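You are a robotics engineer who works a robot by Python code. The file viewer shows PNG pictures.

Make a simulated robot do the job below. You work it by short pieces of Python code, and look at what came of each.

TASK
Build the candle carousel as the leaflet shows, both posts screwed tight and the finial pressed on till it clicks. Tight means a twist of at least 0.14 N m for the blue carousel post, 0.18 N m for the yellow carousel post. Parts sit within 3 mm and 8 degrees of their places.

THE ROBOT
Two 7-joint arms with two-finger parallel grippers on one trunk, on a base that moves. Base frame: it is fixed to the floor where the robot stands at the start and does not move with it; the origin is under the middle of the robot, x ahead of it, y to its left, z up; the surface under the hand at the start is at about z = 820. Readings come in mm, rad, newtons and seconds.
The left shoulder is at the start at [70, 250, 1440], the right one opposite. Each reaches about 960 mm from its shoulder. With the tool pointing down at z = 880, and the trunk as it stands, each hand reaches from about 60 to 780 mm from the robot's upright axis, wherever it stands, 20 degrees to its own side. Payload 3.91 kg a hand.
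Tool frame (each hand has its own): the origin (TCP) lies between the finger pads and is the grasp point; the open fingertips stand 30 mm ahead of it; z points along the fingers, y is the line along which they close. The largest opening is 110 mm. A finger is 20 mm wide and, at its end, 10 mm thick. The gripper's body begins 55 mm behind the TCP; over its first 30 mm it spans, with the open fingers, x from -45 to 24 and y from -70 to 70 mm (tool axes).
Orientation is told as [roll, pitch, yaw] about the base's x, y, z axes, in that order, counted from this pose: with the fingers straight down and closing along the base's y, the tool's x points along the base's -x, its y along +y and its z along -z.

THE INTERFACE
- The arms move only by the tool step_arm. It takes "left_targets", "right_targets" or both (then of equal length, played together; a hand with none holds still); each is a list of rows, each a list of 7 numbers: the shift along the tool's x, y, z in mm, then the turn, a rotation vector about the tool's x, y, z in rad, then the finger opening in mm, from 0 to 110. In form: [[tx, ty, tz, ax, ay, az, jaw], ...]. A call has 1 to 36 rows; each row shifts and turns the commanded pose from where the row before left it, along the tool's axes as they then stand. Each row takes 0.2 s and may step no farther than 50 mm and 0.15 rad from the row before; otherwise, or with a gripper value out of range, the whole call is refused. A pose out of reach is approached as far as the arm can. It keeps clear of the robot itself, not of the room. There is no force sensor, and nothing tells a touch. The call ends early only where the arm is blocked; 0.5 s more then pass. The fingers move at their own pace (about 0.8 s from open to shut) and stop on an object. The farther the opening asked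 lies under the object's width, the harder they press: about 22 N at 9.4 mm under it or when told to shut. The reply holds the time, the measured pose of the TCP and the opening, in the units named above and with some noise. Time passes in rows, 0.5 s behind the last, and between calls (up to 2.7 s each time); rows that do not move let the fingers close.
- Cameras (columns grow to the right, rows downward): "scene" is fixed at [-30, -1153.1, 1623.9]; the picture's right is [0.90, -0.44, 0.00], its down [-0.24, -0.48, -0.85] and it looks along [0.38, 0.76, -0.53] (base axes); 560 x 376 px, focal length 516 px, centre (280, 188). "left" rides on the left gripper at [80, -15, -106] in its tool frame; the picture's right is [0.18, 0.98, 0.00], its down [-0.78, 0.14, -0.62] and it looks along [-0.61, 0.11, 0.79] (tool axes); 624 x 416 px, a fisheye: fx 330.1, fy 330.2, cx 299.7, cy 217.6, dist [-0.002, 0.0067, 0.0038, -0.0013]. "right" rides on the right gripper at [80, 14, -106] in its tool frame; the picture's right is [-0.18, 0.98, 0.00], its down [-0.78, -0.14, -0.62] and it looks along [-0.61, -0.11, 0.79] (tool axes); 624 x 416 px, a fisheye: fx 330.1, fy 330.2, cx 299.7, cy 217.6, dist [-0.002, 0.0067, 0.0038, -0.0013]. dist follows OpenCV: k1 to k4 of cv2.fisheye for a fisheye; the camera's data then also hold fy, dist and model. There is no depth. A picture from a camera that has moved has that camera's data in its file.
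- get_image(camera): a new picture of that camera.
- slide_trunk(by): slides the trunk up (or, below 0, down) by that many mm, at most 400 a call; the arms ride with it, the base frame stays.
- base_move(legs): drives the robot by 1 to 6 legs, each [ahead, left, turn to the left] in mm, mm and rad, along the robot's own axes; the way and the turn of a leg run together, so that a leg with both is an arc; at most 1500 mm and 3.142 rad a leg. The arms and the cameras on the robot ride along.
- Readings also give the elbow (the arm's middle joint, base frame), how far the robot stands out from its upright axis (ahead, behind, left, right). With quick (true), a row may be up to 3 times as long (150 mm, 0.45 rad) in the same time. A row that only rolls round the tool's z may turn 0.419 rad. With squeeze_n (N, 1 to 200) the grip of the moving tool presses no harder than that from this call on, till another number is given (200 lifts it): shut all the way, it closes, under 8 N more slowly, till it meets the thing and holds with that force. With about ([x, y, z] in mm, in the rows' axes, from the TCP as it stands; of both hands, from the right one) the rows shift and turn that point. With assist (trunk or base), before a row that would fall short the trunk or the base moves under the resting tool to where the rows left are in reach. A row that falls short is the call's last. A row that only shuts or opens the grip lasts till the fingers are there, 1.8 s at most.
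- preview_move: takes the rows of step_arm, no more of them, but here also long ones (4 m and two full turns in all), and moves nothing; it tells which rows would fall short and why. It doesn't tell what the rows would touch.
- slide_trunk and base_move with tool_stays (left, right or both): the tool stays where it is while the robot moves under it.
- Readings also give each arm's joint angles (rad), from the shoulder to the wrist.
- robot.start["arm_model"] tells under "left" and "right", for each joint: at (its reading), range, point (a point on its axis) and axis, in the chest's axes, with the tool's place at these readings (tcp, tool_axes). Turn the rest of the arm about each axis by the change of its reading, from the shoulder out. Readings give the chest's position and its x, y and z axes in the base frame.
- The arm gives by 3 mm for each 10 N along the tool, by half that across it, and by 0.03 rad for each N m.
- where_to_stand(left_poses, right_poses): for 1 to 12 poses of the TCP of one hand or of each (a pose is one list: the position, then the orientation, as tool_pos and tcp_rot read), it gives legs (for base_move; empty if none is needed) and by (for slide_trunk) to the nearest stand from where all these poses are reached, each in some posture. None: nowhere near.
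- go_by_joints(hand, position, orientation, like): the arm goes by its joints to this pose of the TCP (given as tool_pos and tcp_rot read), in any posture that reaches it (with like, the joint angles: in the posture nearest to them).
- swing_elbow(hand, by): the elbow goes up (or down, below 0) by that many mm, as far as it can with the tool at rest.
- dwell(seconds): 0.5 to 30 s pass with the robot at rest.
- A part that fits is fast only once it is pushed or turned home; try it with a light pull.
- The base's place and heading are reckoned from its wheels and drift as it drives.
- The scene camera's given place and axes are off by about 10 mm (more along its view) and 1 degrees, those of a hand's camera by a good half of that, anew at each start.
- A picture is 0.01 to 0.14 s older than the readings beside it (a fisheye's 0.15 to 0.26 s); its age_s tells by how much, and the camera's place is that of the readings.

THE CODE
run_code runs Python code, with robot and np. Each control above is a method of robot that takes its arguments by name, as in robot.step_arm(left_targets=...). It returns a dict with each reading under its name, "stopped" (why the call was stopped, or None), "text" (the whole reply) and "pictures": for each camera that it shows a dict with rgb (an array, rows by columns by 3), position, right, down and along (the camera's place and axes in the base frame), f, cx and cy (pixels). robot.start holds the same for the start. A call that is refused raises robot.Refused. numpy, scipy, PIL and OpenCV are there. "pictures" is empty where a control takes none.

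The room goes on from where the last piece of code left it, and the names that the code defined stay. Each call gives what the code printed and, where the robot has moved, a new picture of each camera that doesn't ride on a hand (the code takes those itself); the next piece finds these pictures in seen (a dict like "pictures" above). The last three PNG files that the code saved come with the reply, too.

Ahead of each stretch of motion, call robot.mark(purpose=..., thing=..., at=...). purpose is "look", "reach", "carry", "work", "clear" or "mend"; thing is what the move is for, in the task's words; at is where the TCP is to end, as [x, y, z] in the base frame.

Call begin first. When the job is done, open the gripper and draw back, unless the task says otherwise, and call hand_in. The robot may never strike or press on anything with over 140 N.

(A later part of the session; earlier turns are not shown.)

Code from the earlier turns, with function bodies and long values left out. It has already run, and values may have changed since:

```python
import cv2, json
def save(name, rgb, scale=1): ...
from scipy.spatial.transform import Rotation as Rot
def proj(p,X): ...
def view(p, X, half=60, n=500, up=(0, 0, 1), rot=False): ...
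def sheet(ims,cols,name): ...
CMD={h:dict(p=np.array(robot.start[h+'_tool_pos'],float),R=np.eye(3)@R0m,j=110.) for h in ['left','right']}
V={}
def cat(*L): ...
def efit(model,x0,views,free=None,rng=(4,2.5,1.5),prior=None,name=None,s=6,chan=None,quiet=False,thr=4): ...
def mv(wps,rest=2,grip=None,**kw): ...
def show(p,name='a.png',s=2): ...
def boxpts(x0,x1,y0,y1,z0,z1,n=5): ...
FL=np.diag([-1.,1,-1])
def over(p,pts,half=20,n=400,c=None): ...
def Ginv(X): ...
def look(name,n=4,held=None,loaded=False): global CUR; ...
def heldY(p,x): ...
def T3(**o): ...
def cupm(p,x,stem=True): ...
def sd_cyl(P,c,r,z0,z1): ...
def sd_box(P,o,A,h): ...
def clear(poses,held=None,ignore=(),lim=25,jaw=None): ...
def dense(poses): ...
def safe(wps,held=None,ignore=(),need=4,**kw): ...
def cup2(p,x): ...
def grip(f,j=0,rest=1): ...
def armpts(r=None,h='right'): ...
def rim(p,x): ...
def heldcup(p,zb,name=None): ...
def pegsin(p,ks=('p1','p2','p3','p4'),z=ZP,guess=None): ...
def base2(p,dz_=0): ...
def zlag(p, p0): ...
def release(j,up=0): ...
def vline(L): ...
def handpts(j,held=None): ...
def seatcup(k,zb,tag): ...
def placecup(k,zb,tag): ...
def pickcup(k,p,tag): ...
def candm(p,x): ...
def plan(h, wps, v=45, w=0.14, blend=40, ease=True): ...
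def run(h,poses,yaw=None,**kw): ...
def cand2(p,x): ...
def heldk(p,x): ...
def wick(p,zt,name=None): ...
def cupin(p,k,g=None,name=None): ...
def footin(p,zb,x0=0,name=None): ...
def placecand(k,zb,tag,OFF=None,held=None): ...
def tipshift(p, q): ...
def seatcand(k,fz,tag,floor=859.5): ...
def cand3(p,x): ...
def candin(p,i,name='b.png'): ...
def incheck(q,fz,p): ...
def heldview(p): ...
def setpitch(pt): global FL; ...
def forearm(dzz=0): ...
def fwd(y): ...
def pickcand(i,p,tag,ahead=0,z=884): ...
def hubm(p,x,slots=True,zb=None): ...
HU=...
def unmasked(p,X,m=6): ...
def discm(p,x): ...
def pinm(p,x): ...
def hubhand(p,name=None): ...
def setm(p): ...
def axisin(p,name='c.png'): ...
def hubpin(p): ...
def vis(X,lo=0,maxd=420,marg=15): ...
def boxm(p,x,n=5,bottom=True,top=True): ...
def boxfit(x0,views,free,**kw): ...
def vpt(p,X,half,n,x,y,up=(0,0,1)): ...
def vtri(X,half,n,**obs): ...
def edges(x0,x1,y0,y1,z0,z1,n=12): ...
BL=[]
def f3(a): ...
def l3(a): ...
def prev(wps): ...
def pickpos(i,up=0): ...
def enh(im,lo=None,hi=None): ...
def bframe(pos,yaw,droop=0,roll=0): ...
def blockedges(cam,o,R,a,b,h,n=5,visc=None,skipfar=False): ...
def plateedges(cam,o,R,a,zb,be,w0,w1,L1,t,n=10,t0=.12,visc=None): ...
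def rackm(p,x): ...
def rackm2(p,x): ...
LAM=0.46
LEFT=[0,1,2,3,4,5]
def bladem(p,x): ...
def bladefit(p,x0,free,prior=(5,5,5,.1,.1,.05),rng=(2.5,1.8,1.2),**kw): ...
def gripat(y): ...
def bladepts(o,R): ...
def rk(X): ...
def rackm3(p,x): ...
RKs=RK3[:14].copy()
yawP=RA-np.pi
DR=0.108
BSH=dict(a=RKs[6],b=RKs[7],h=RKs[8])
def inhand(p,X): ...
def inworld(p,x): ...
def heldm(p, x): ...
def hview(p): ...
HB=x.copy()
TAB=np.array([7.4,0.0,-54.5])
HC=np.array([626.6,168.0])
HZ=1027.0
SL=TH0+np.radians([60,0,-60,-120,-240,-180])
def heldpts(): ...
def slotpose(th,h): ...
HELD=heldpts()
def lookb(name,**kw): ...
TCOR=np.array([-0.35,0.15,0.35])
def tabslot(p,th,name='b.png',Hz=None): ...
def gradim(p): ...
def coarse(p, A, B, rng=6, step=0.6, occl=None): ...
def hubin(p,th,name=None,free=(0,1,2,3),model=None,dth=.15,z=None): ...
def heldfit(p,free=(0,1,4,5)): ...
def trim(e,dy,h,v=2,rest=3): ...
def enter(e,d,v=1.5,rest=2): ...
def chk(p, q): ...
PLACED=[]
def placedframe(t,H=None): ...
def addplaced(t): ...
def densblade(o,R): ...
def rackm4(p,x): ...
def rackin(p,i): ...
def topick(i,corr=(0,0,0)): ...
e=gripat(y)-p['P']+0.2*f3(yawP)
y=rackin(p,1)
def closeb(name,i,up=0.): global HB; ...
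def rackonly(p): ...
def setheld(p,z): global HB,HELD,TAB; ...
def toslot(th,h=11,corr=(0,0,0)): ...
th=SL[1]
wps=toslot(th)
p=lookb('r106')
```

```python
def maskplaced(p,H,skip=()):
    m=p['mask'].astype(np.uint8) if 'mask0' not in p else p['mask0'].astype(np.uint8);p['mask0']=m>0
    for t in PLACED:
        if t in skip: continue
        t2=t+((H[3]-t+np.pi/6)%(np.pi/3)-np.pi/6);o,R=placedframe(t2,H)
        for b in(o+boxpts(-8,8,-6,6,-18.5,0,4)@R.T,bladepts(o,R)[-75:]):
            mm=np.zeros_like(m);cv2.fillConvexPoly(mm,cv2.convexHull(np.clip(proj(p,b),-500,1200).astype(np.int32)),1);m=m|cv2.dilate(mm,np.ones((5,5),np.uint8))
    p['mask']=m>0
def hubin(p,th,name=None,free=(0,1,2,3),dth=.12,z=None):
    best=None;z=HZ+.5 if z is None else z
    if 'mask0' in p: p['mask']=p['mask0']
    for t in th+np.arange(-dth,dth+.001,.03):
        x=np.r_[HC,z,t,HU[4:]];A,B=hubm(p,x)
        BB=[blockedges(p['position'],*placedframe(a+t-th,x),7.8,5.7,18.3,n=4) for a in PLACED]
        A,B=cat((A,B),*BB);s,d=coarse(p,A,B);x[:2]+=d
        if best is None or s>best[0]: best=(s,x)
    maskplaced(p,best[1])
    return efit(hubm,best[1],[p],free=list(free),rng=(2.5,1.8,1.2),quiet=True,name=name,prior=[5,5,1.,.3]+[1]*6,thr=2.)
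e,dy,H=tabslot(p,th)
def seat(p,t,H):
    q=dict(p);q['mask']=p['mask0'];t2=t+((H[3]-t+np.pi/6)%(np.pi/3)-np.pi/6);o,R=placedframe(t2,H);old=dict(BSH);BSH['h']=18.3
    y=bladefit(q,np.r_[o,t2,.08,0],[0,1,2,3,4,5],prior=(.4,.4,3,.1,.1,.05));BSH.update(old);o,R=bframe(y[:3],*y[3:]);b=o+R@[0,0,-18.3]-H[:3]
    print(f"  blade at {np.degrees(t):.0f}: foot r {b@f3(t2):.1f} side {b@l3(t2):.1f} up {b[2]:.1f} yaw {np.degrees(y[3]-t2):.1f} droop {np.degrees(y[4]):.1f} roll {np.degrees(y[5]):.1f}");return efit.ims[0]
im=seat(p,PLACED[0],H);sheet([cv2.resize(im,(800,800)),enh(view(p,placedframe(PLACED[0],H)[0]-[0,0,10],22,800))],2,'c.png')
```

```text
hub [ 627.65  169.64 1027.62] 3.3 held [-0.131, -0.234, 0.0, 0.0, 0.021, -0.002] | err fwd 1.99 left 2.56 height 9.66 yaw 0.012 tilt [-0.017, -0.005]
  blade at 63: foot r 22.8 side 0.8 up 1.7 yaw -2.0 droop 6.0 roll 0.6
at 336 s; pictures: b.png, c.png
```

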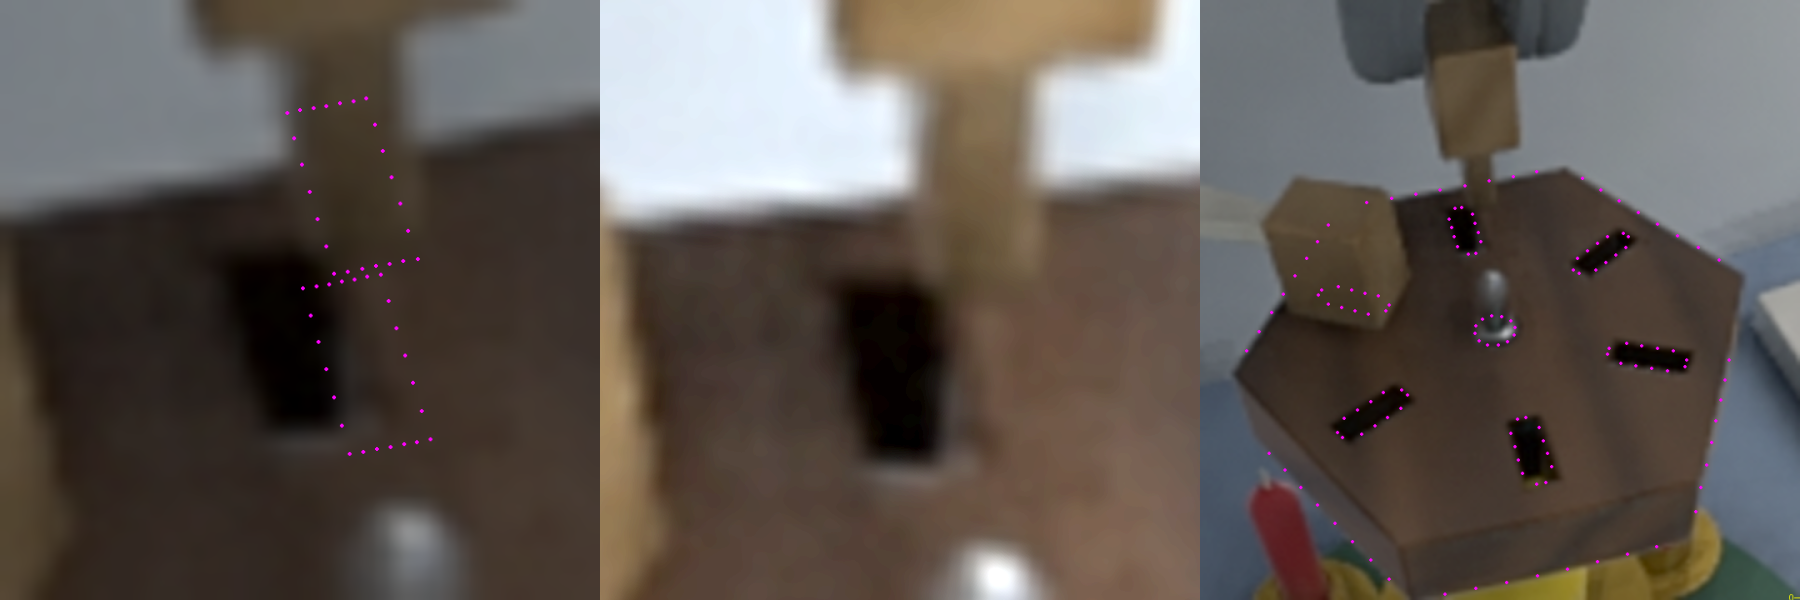

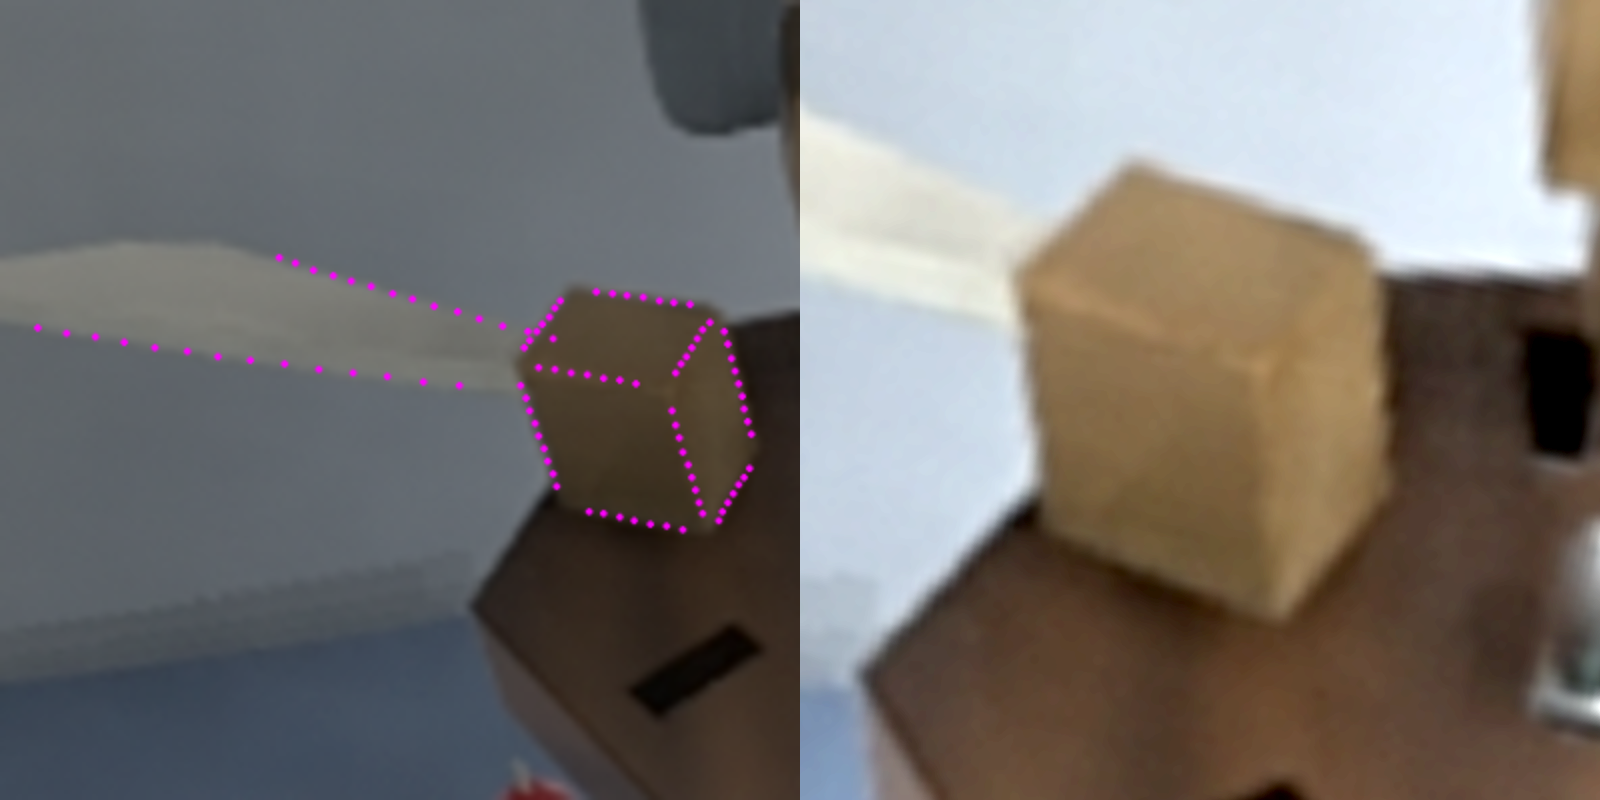

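```python
def trim(e,dy,h,v=2.5,rest=3):
    c=CMD['right']['p'].copy();y=CMD['right']['yaw'];d=e*[1,1,0]-dy*TAB[0]*l3(y);dzz=e[2]+h
    w=[(c+d+[0,0,dzz*.55],y+dy,None),(c+d+[0,0,dzz],None,None)] if dzz<-3 else [(c+d+[0,0,dzz],y+dy,None)]
    return mv(w,v=v,ease=False,rest=rest,blend=1.5)
trim(e,dy,1.6)
p=lookb('r107');e,dy,H=tabslot(p,th)
```

```text
t=337.6 pos [644.5, 171.5, 1085.8] rpy [-0.005, -0.471, 0.062] grip 11.4 q [ 1.57  0.27 -2.08  1.79 -2.16  1.27 -1.07] el [ 659. -146. 1430.]
  r107: TCP [ 644.57  171.43 1085.4 ] read-cmd [-0.82  0.05  0.15] rot [-1.06  0.16  0.45]
  hub [ 626.96  169.21 1027.94] 3.4 held [0.051, -0.577, 0.0, 0.0, 0.0, 0.027] | err fwd -1.37 left -1.64 height 2.19 yaw -0.001 tilt [0.002, 0.024]
at 338 s; pictures: scene, b.png
```

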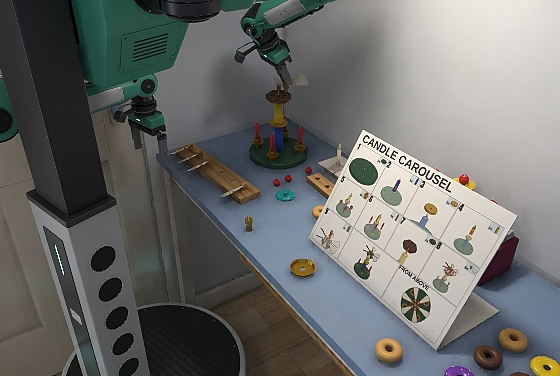

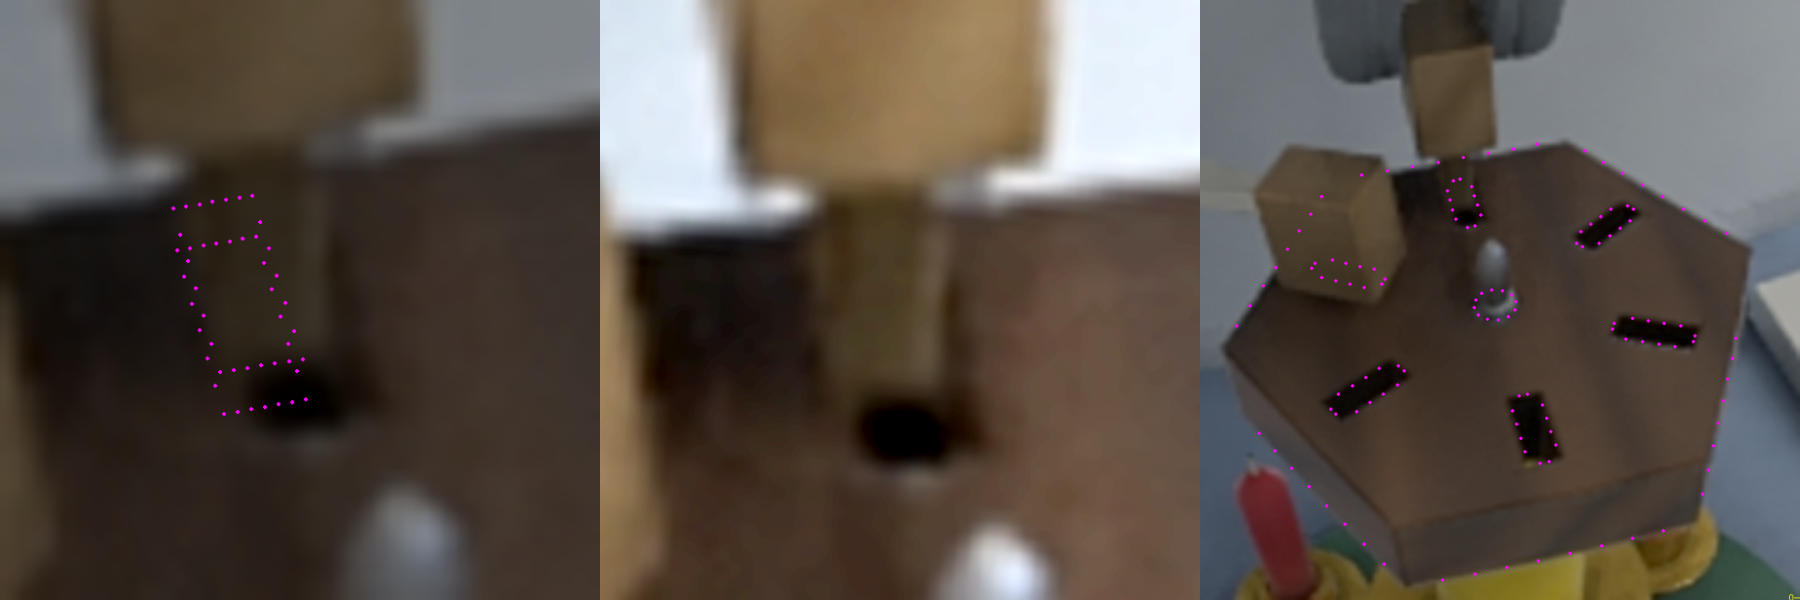

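```python
HX=heldfit(V['r106']);print(np.round(HX[:6],3).tolist())
def tabslot(p,th,name='b.png',refit=False):
    global HX
    H=hubin(p,th)
    if refit: HX=heldfit(p)
    x=HX;o,R=bframe(x[:3],*x[3:6]);tb=o+R@[0,0,-x[8]-x[11]]+TCOR
    T=inworld(p,tb);S=H[:3]+HU[6]*f3(H[3]);Rw=p['Rt']@FL@R;yw=np.arctan2(Rw[1,0],Rw[0,0]);dy=(H[3]-yw+np.pi)%(2*np.pi)-np.pi
    e=S-T;print(f"  hub {H[:3]} {np.degrees(H[3]):.1f} held {np.round(x[:6],3).tolist()} | err fwd {e@f3(H[3]):.2f} left {e@l3(H[3]):.2f} height {-e[2]:.2f} yaw {dy:.3f} tilt {np.round(Rw[2,:2],3).tolist()}")
    if name:
        E=edges(-5,5,-1.6,1.6,0,0,7)@Rw.T+T;F=E.copy();F[:,2]=S[2];Rs=bframe(S,H[3])[1];Sl=edges(-5.8,5.8,-2.3,2.3,0,0,2)@Rs.T+S
        pe=dict(p);pe['rgb']=np.clip(p['rgbf']*1.7,0,255).astype(np.uint8)
        sheet([over(pe,np.r_[E,F,Sl] if e[2]<0 else Sl,22,600,c=S+[0,0,3]),enh(view(p,S+[0,0,4],12,600)),cv2.resize(over(pe,hubm(p,H)[0],90,600),(600,600))],3,name)
    return e,dy,H
e,dy,H=tabslot(p,th,None)
e2=-1.0*f3(th)-0.75*l3(th)+[0,0,e[2]]
trim(e2,0,0.9)
p=lookb('r108');e,dy,H=tabslot(p,th)
```

```text
[6.477, -0.037, -24.0, 0.0, 0.029, -0.002]
  hub [ 626.96  169.21 1027.94] 3.4 held [6.477, -0.037, -24.0, 0.0, 0.029, -0.002] | err fwd -0.53 left -1.06 height 2.18 yaw -0.001 tilt [-0.018, -0.005]
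t=338.5 pos [644.4, 169.4, 1083.0] rpy [-0.003, -0.471, 0.062] grip 11.3 q [ 1.57  0.28 -2.08  1.8  -2.16  1.27 -1.06] el [ 662. -147. 1433.]
  r108: TCP [ 644.1   169.53 1083.54] read-cmd [-0.13 -1.49 -0.66] rot [-0.69 -1.07  1.26]
  hub [ 627.98  168.86 1027.04] 0.7 held [6.477, -0.037, -24.0, 0.0, 0.029, -0.002] | err fwd 1.01 left -0.68 height 1.22 yaw -0.049 tilt [-0.017, -0.004]
at 339 s; pictures: scene, b.png
```

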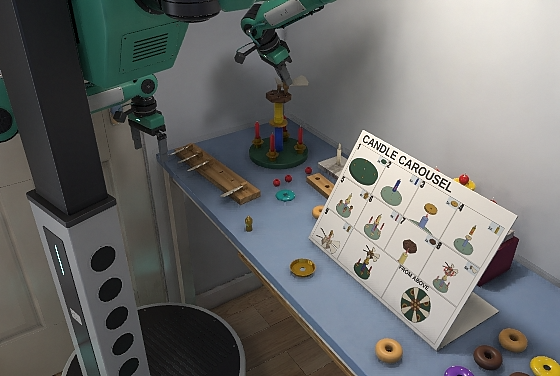

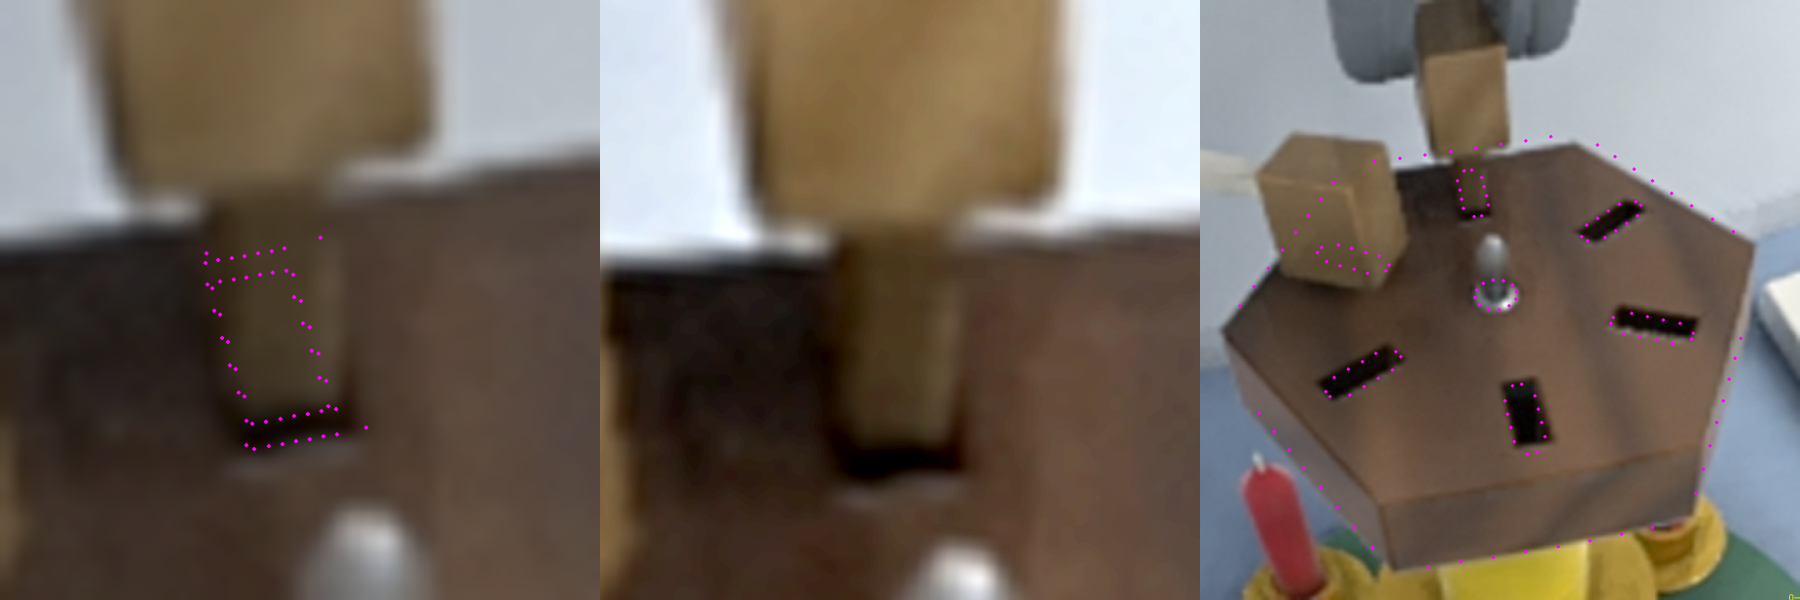

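```python
def hubt(p,x):
    A,B=hubm(p,x);c=x[:3];R=Rot.from_rotvec([x[10],x[11],0]).as_matrix();return c+(A-c)@R.T,c+(B-c)@R.T
def hubfull(p,H):
    x=np.r_[H,0,0]
    for it in range(2): x=efit(hubt,x,[p],free=[0,1,2,3,10,11],rng=(3,2.5,1.8,1.2),quiet=True,prior=[5,5,2.,.3]+[1]*6+[.05,.05],thr=2.)
    return x
ims=[]
for k in('r106','r107','r108'):
    x=hubfull(V[k],hubin(V[k],th));print(k,V[k]['P'],x[:3],np.degrees(x[[3,10,11]]),'in hand',inhand(V[k],x[:3]))
    pe=dict(V[k]);pe['rgb']=np.clip(pe['rgbf']*1.7,0,255).astype(np.uint8);ims.append(over(pe,hubt(pe,x)[0],90,640))
sheet(ims,3,'a.png')
a=np.rot90(V['r107']['rgb'],2).astype(float);b=np.rot90(V['r108']['rgb'],2).astype(float)
save('c.png',np.clip(np.dstack([a.mean(2),b.mean(2),b.mean(2)])*1.5,0,255).astype(np.uint8)[170:416,150:520].copy(),4)
```

```text
r106 [ 642.9   168.14 1092.56] [ 627.44  169.49 1027.9 ] [ 3.72  0.58 -0.06] in hand [-16.16   2.25 -64.46]
r107 [ 644.57  171.43 1085.4 ] [ 626.83  169.06 1028.16] [3.86 0.73 0.03] in hand [-18.47  -1.12 -57.05]
r108 [ 644.1   169.53 1083.54] [ 627.08  168.93 1028.2 ] [2.02 0.43 3.78] in hand [-17.68   0.6  -55.14]
at 339 s; pictures: a.png, c.png
```

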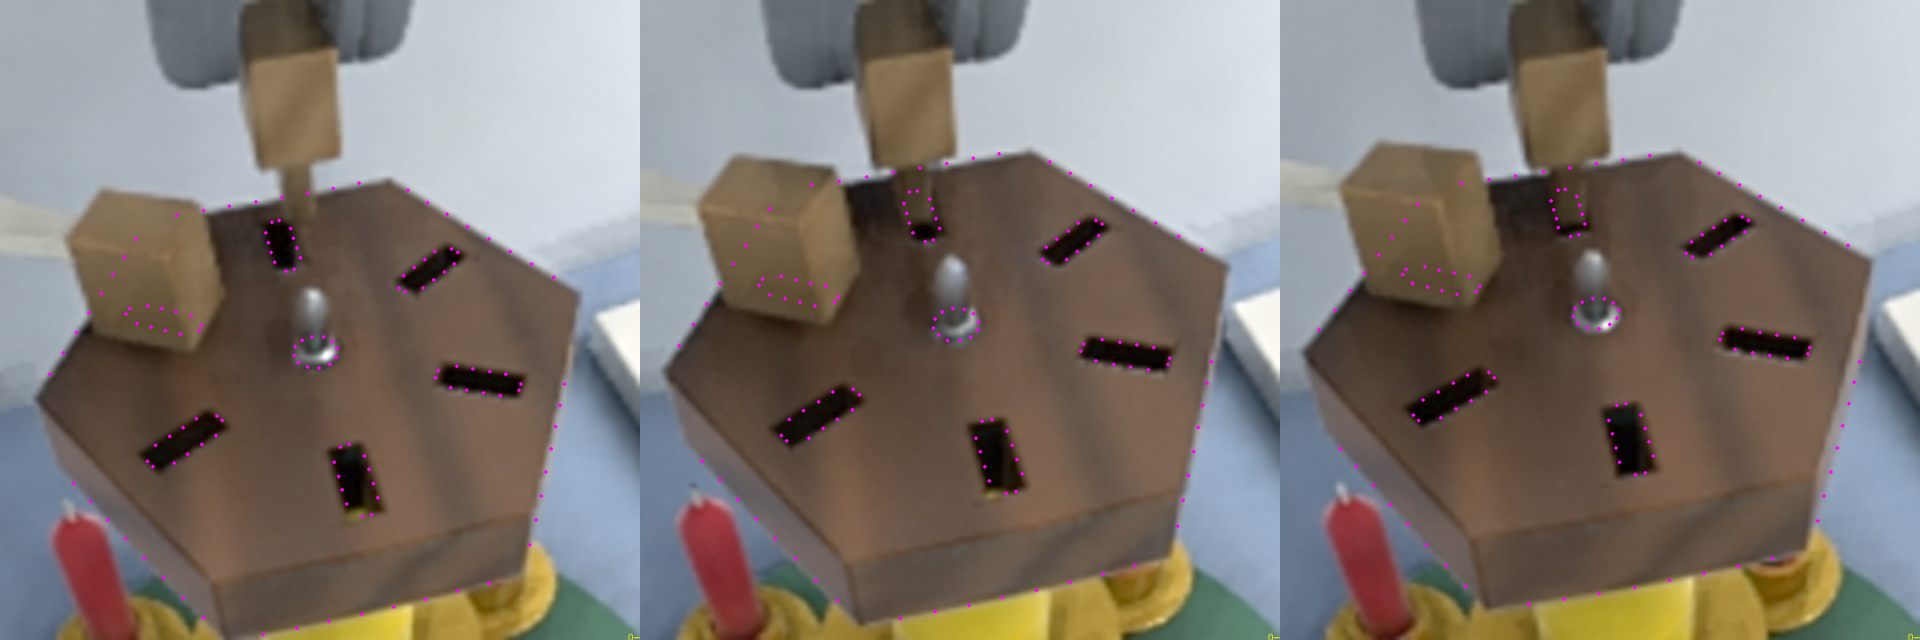

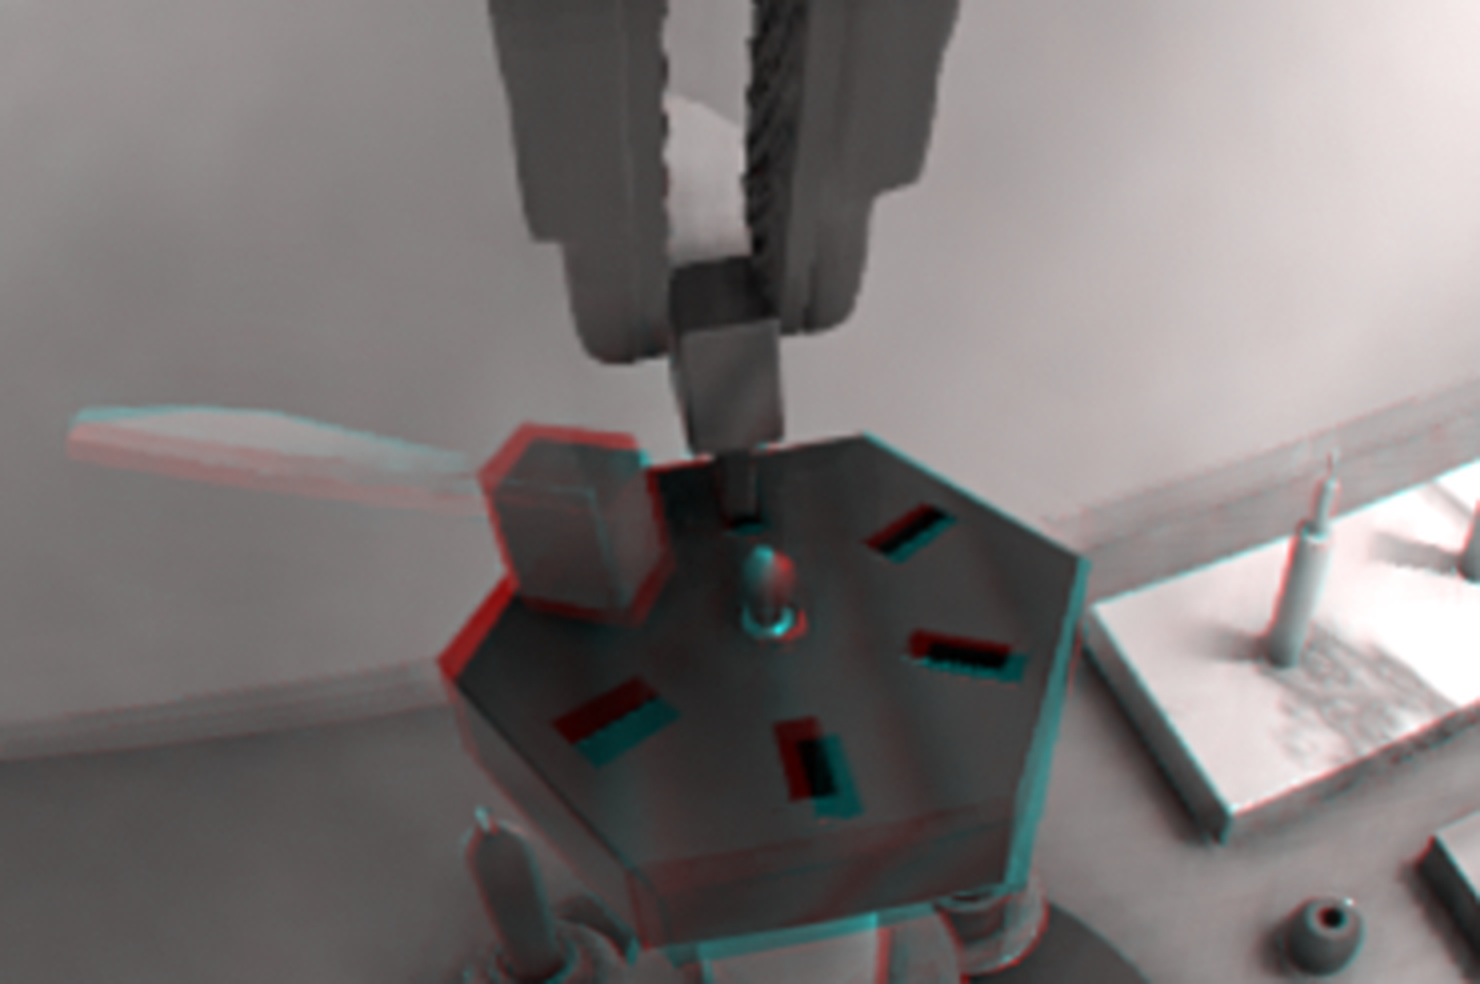

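```python
TCOR=TCOR+[1.55,0,-1.5];TAB=TAB+[1.55,0,-1.5]
def hubin2(p,th): return hubfull(p,hubin(p,th))
def tabslot(p,th,name='b.png',refit=False):
    global HX
    H=hubin2(p,th);Rh=Rot.from_rotvec([H[10],H[11],0]).as_matrix()
    if refit: HX=heldfit(p)
    x=HX;o,R=bframe(x[:3],*x[3:6]);tb=o+R@[0,0,-x[8]-x[11]]+TCOR
    T=inworld(p,tb);S=H[:3]+Rh@(HU[6]*f3(H[3]));Rw=p['Rt']@FL@R;yw=np.arctan2(Rw[1,0],Rw[0,0]);dy=(H[3]-yw+np.pi)%(2*np.pi)-np.pi
    e=S-T;rv=np.r_[H[10:12],0]
    print(f"  hub {H[:3]} {np.degrees(H[3]):.1f} tip fwd {np.degrees(rv@l3(th)):.1f} right {np.degrees(rv@f3(th)):.1f} held {np.round(x[:6],3).tolist()} | err fwd {e@f3(H[3]):.2f} left {e@l3(H[3]):.2f} height {-e[2]:.2f} yaw {dy:.3f} tilt {np.round(Rw[2,:2],3).tolist()}")
    if name:
        E=edges(-5,5,-1.6,1.6,0,0,7)@Rw.T+T;Rs=Rh@bframe(S,H[3])[1];Sl=edges(-5.8,5.8,-2.3,2.3,0,0,2)@Rs.T+S
        pe=dict(p);pe['rgb']=np.clip(p['rgbf']*(110/np.median(p['rgbf'])),0,255).astype(np.uint8)
        sheet([over(pe,np.r_[E,Sl],22,600,c=S+[0,0,3]),enh(view(p,S+[0,0,4],12,600)),cv2.resize(over(pe,hubt(p,H)[0],90,600),(600,600))],3,name)
    return e,dy,H
e,dy,H=tabslot(p,th,None)
c=CMD['right']['p'].copy()
mv([(c-1.3*f3(th)+[0,0,.3],None,None)],v=1,ease=False,rest=3)
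p=lookb('r109');e,dy,H=tabslot(p,th)
```

```text
hub [ 627.08  168.93 1028.2 ] 2.0 tip fwd 3.8 right 0.6 held [6.477, -0.037, -24.0, 0.0, 0.029, -0.002] | err fwd -1.51 left -0.10 height 0.09 yaw -0.026 tilt [-0.017, -0.004]
t=339.6 pos [643.6, 170.5, 1083.1] rpy [-0.003, -0.469, 0.061] grip 11.4 q [ 1.57  0.27 -2.08  1.8  -2.16  1.28 -1.06] el [ 662. -141. 1432.]
  r109: TCP [ 643.02  170.   1083.19] read-cmd [ 0.18 -0.75 -1.58] rot [-0.4   2.19 -0.46]
  hub [ 627.22  169.4  1028.74] 1.9 tip fwd 2.3 right -0.7 held [6.477, -0.037, -24.0, 0.0, 0.029, -0.002] | err fwd -0.11 left -0.20 height -1.43 yaw -0.026 tilt [-0.02, -0.004]
at 340 s; pictures: scene, b.png
```

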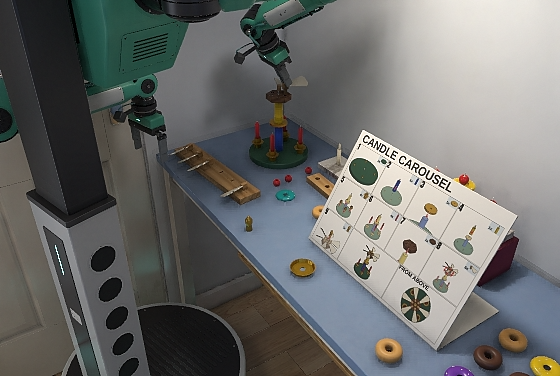

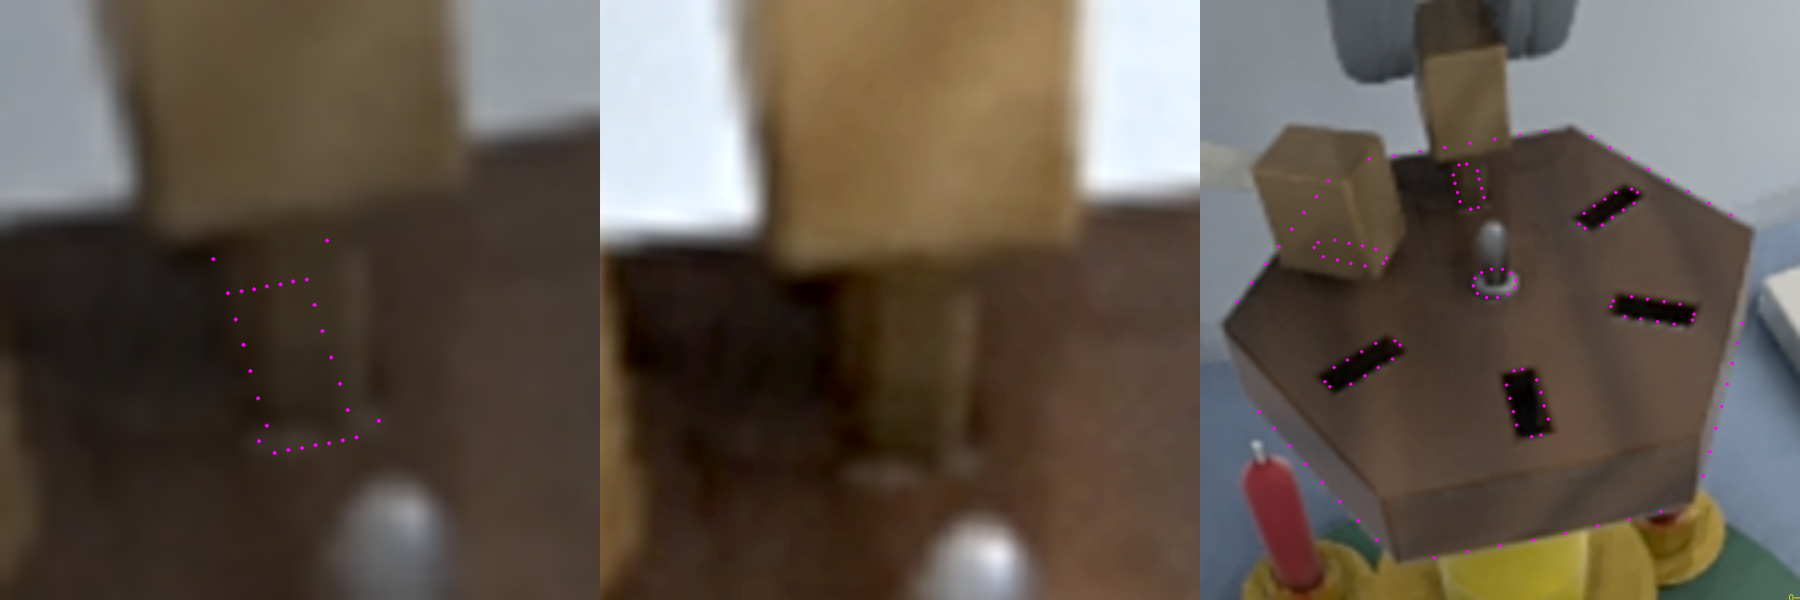

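```python
c=CMD['right']['p'].copy();yw=CMD['right']['yaw']
mv([(c-dy*TAB[0]*l3(th)+[0,0,-6],yw+dy,None)],v=2,ease=False,rest=2)
p=lookb('r110');e,dy,H=tabslot(p,th);save('c.png',enh(view(p,inworld(p,[4,0,-32]),38,900)))
```

```text
t=340.9 pos [642.3, 170.7, 1079.1] rpy [-0.007, -0.475, 0.041] grip 11.3 q [ 1.56  0.26 -2.08  1.78 -2.16  1.29 -1.04] el [ 659. -139. 1428.]
  r110: TCP [ 642.5   170.65 1079.11] read-cmd [-0.53 -0.11  1.12] rot [-4.25 -3.1   2.98]
  hub [ 627.22  169.1  1028.31] 3.4 tip fwd -0.2 right 1.0 held [6.477, -0.037, -24.0, 0.0, 0.029, -0.002] | err fwd 0.13 left -0.19 height -6.05 yaw 0.023 tilt [-0.016, -0.007]
at 341 s; pictures: scene, b.png, c.png
```

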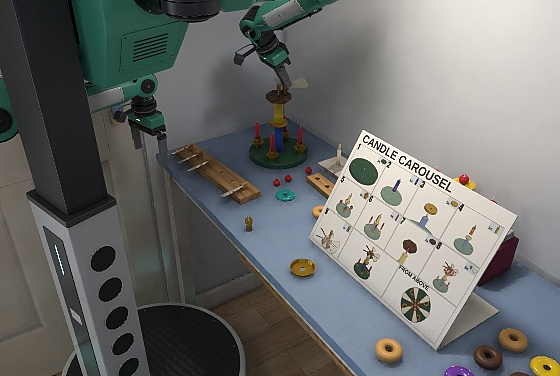

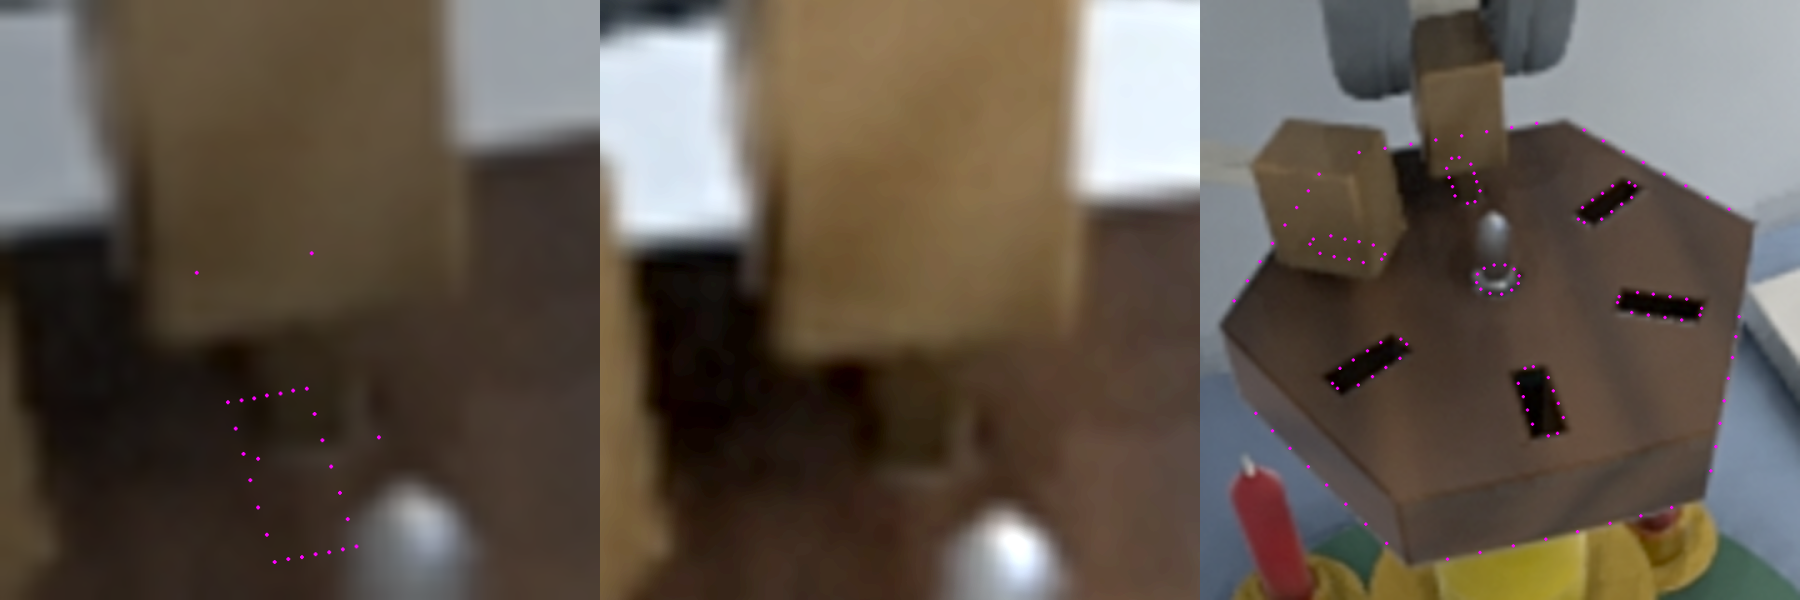

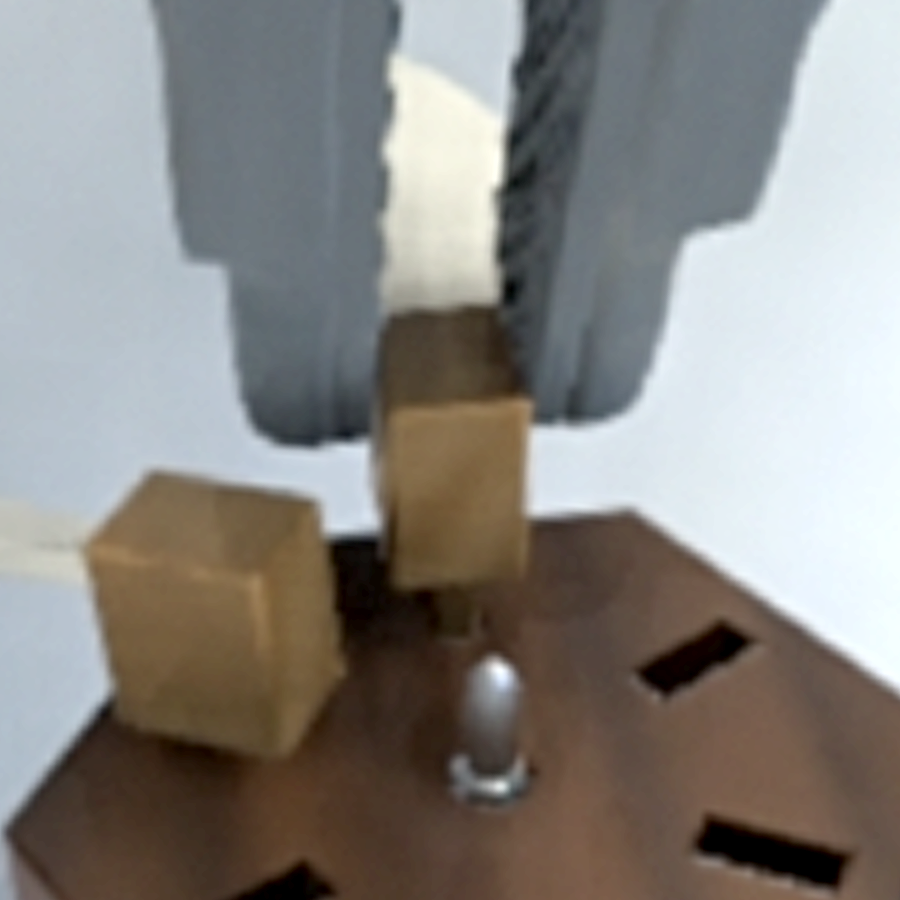

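```python
c=CMD['right']['p'].copy()
mv([(c+[0,0,-7.8],None,None)],v=2,ease=False,rest=2);q=p
p=lookb('r111');e,dy,H=tabslot(p,th,None)
sheet([enh(view(v,inworld(v,[4,0,-32]),38,800)) for v in(q,p)],2,'c.png')
```

```text
t=342.2 pos [642.6, 168.7, 1071.6] rpy [-0.005, -0.476, 0.039] grip 11.4 q [ 1.55  0.26 -2.08  1.78 -2.17  1.28 -1.04] el [ 657. -137. 1423.]
  r111: TCP [ 642.2   169.62 1071.23] read-cmd [-0.95 -1.52  1.01] rot [-3.12 -3.96  2.5 ]
  hub [ 626.97  168.45 1027.88] 3.4 tip fwd 0.3 right 0.5 held [6.477, -0.037, -24.0, 0.0, 0.029, -0.002] | err fwd 0.17 left 0.12 height -13.27 yaw 0.023 tilt [-0.015, -0.006]
at 342 s; pictures: scene, c.png
```

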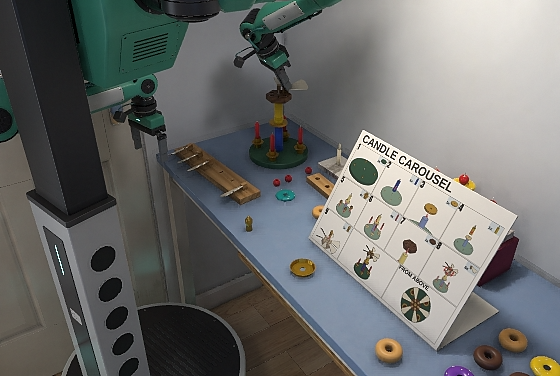

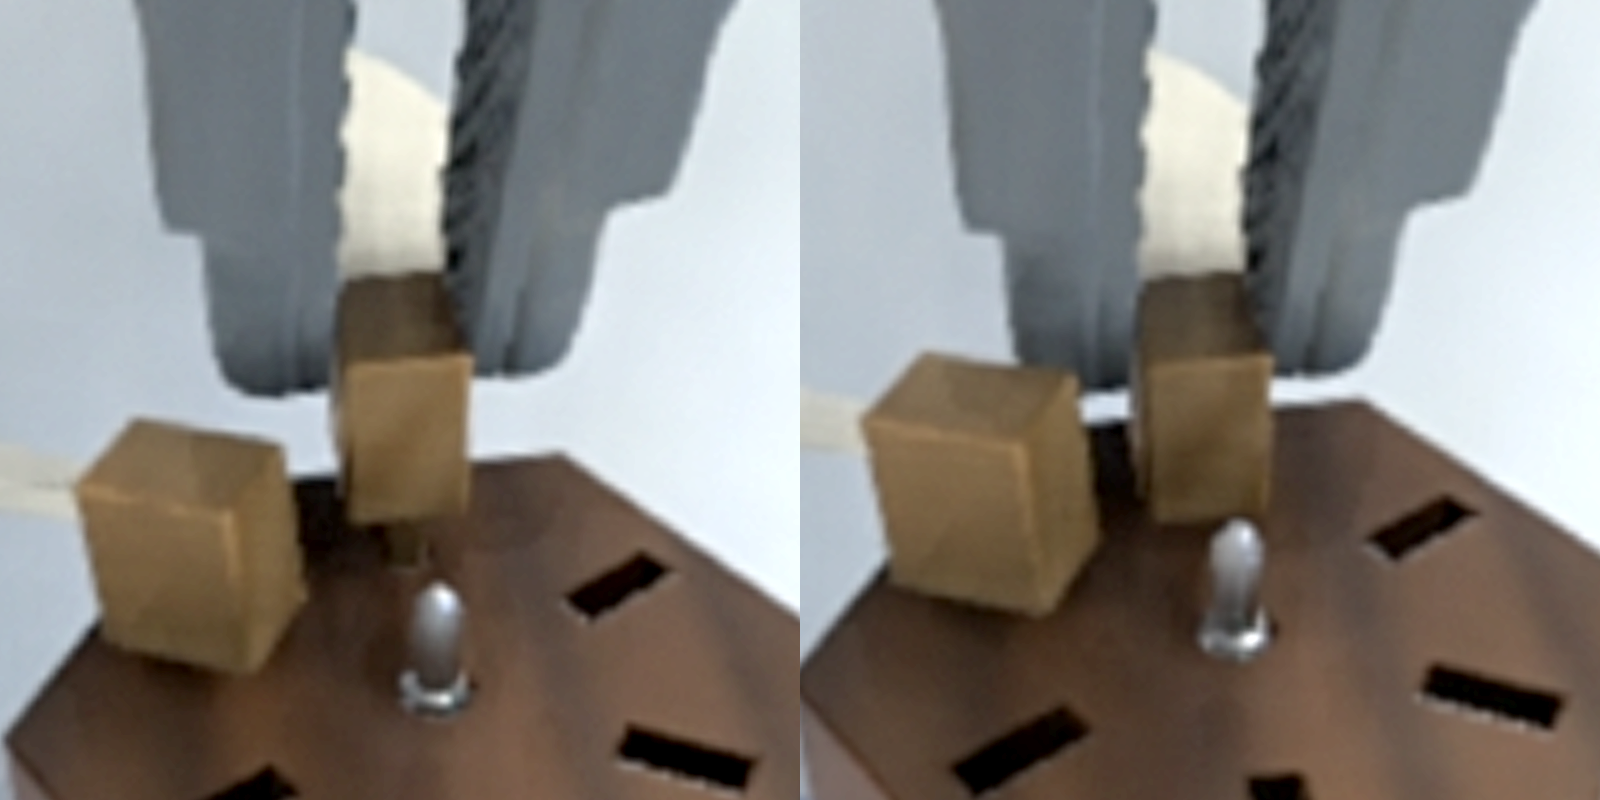

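```python
def letgo(down=1.0,j=15):
    c=CMD['right'];pp=c['p'].copy();R=c['R']
    run('right',[(pp-[0,0,down],R,0)]*2)
    robot.mark(purpose='clear',thing='blade',at=slotpose(th,12).tolist())
    run('right',[(pp-[0,0,down],R,j),(pp-[0,0,down],R,j)],squeeze_n=200)
letgo();q=p
p=lookb('r112');addplaced(th);H=hubin2(p,th);print(H[:3],np.degrees(H[[3,10,11]]))
sheet([enh(view(v,inworld(v,[4,0,-32]),38,800)) for v in(q,p)],2,'c.png')
```

```text
t=342.9 pos [642.5, 168.8, 1071.3] rpy [-0.007, -0.477, 0.037] grip 11.4 q [ 1.55  0.26 -2.09  1.78 -2.18  1.28 -1.03] el [ 657. -137. 1423.]
t=343.5 pos [643.6, 169.6, 1069.8] rpy [-0.003, -0.47, 0.038] grip 14.4 q [ 1.54  0.26 -2.08  1.77 -2.17  1.28 -1.04] el [ 658. -140. 1418.]
  r112: TCP [ 642.83  170.29 1068.93] read-cmd [-0.06 -0.59 -0.81] rot [-1.38  1.69  1.45]
[ 627.84  169.45 1028.68] [ 3.77  0.81 -0.16]
at 344 s; pictures: scene, c.png
```

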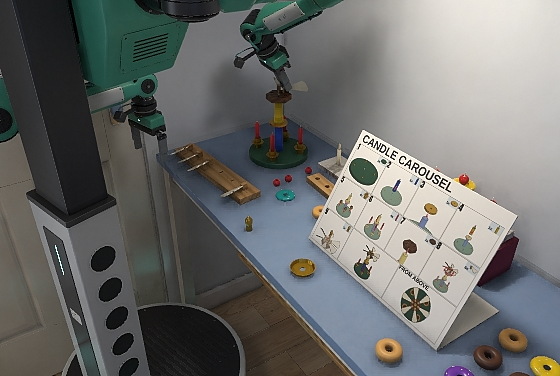

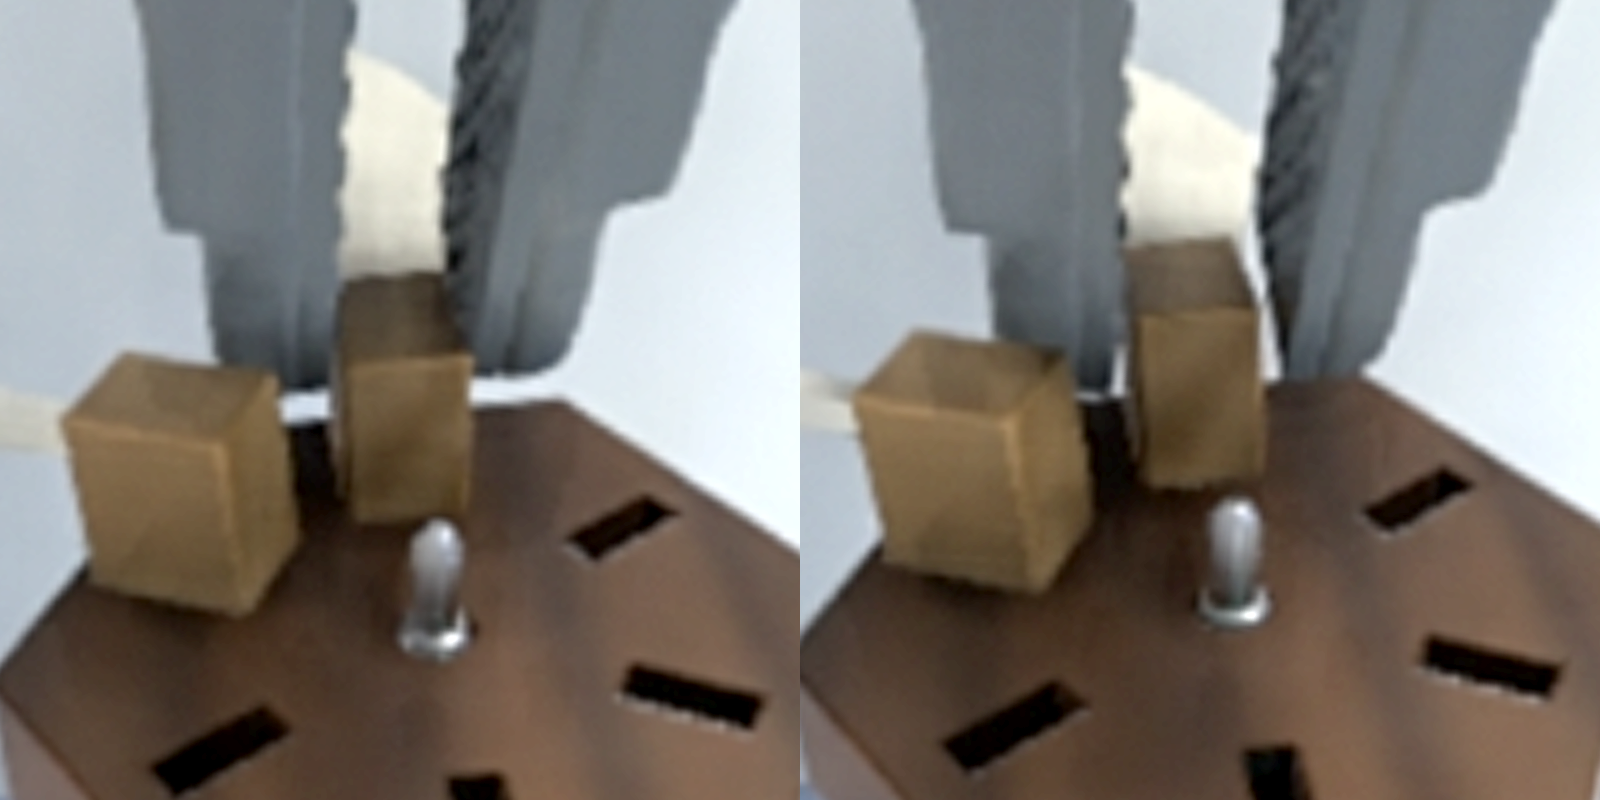

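```python
def topick(i,corr=(0,0,0)):
    c=CMD['right']['p'].copy();y0=CMD['right']['yaw'];G_=gripat(np.r_[BL[i][:3],yawP,DR,0])
    robot.mark(purpose='reach',thing='blade',at=G_.tolist())
    far=G_+22*f3(yawP)
    m1=c*.55+Ginv(far)*.45;m1[2]=1112
    return [(c+[0,0,12],None,None),(m1,y0+(yawP-y0)*.45,22),(Ginv(far+[0,0,175]),y0+(yawP-y0)*.9,None,DR-LAM),(Ginv(G_+[0,0,40]+6*f3(yawP)),yawP,None),(Ginv(G_)+corr,None,None)]
c=CMD['right']['p'].copy();mv([(c+[0,0,4],None,None),(c+[0,0,20],None,None)],v=7,ease=False,rest=2,blend=1)
p=look('r113');H=hubin2(p,th);print(H[:3],np.degrees(H[[3,10,11]]))
sheet([cv2.resize(seat(p,t,H),(500,500)) for t in PLACED]+[enh(view(p,H[:3]+[0,0,10],45,500))],3,'c.png')
rackm4.held=None
safe(topick(3,1.0*f3(yawP)),ignore=('rack',),blend=50,rest=3)
p=look('r114');y=rackin(p,3);print('grip error',gripat(y)-p['P'])
```

```text
t=344.6 pos [644.3, 169.9, 1090.4] rpy [-0.003, -0.47, 0.038] grip 14.4 q [ 1.58  0.27 -2.06  1.8  -2.14  1.29 -1.05] el [ 660. -144. 1435.]
  r113: TCP [ 643.14  170.31 1090.23] read-cmd [ 0.35 -0.62  1.01] rot [-0.44  2.25  2.34]
[ 627.55  168.99 1028.07] [3.58 0.97 0.06]
  blade at 63: foot r 23.1 side 0.8 up 1.3 yaw -2.5 droop 6.8 roll 0.8
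  blade at 3: foot r 23.7 side -1.0 up 0.7 yaw 0.0 droop 2.9 roll -2.6
  clearances {'blades': 15.0}
t=350.3 pos [397.9, 174.8, 885.1] rpy [0.002, -0.356, -2.923] grip 21.2 q [ 0.94  0.17 -1.85  1.53 -1.84  1.19  1.61] el [ 577. -135. 1201.]
  r114: TCP [397.57 174.78 884.22] read-cmd [-2.15  0.2   0.31] rot [-1.21  2.66  1.96]
  rack offset [-0.94 -0.71  0.3 ] block dev [0.18 0.18 0.  ] yaw 0.004 | block in hand [  4.41   0.76 -24.12] by rack [  4.62   0.9  -24.1 ]
grip error [ 1.74 -0.45  0.07]
at 350 s; pictures: scene, c.png, b.png
```

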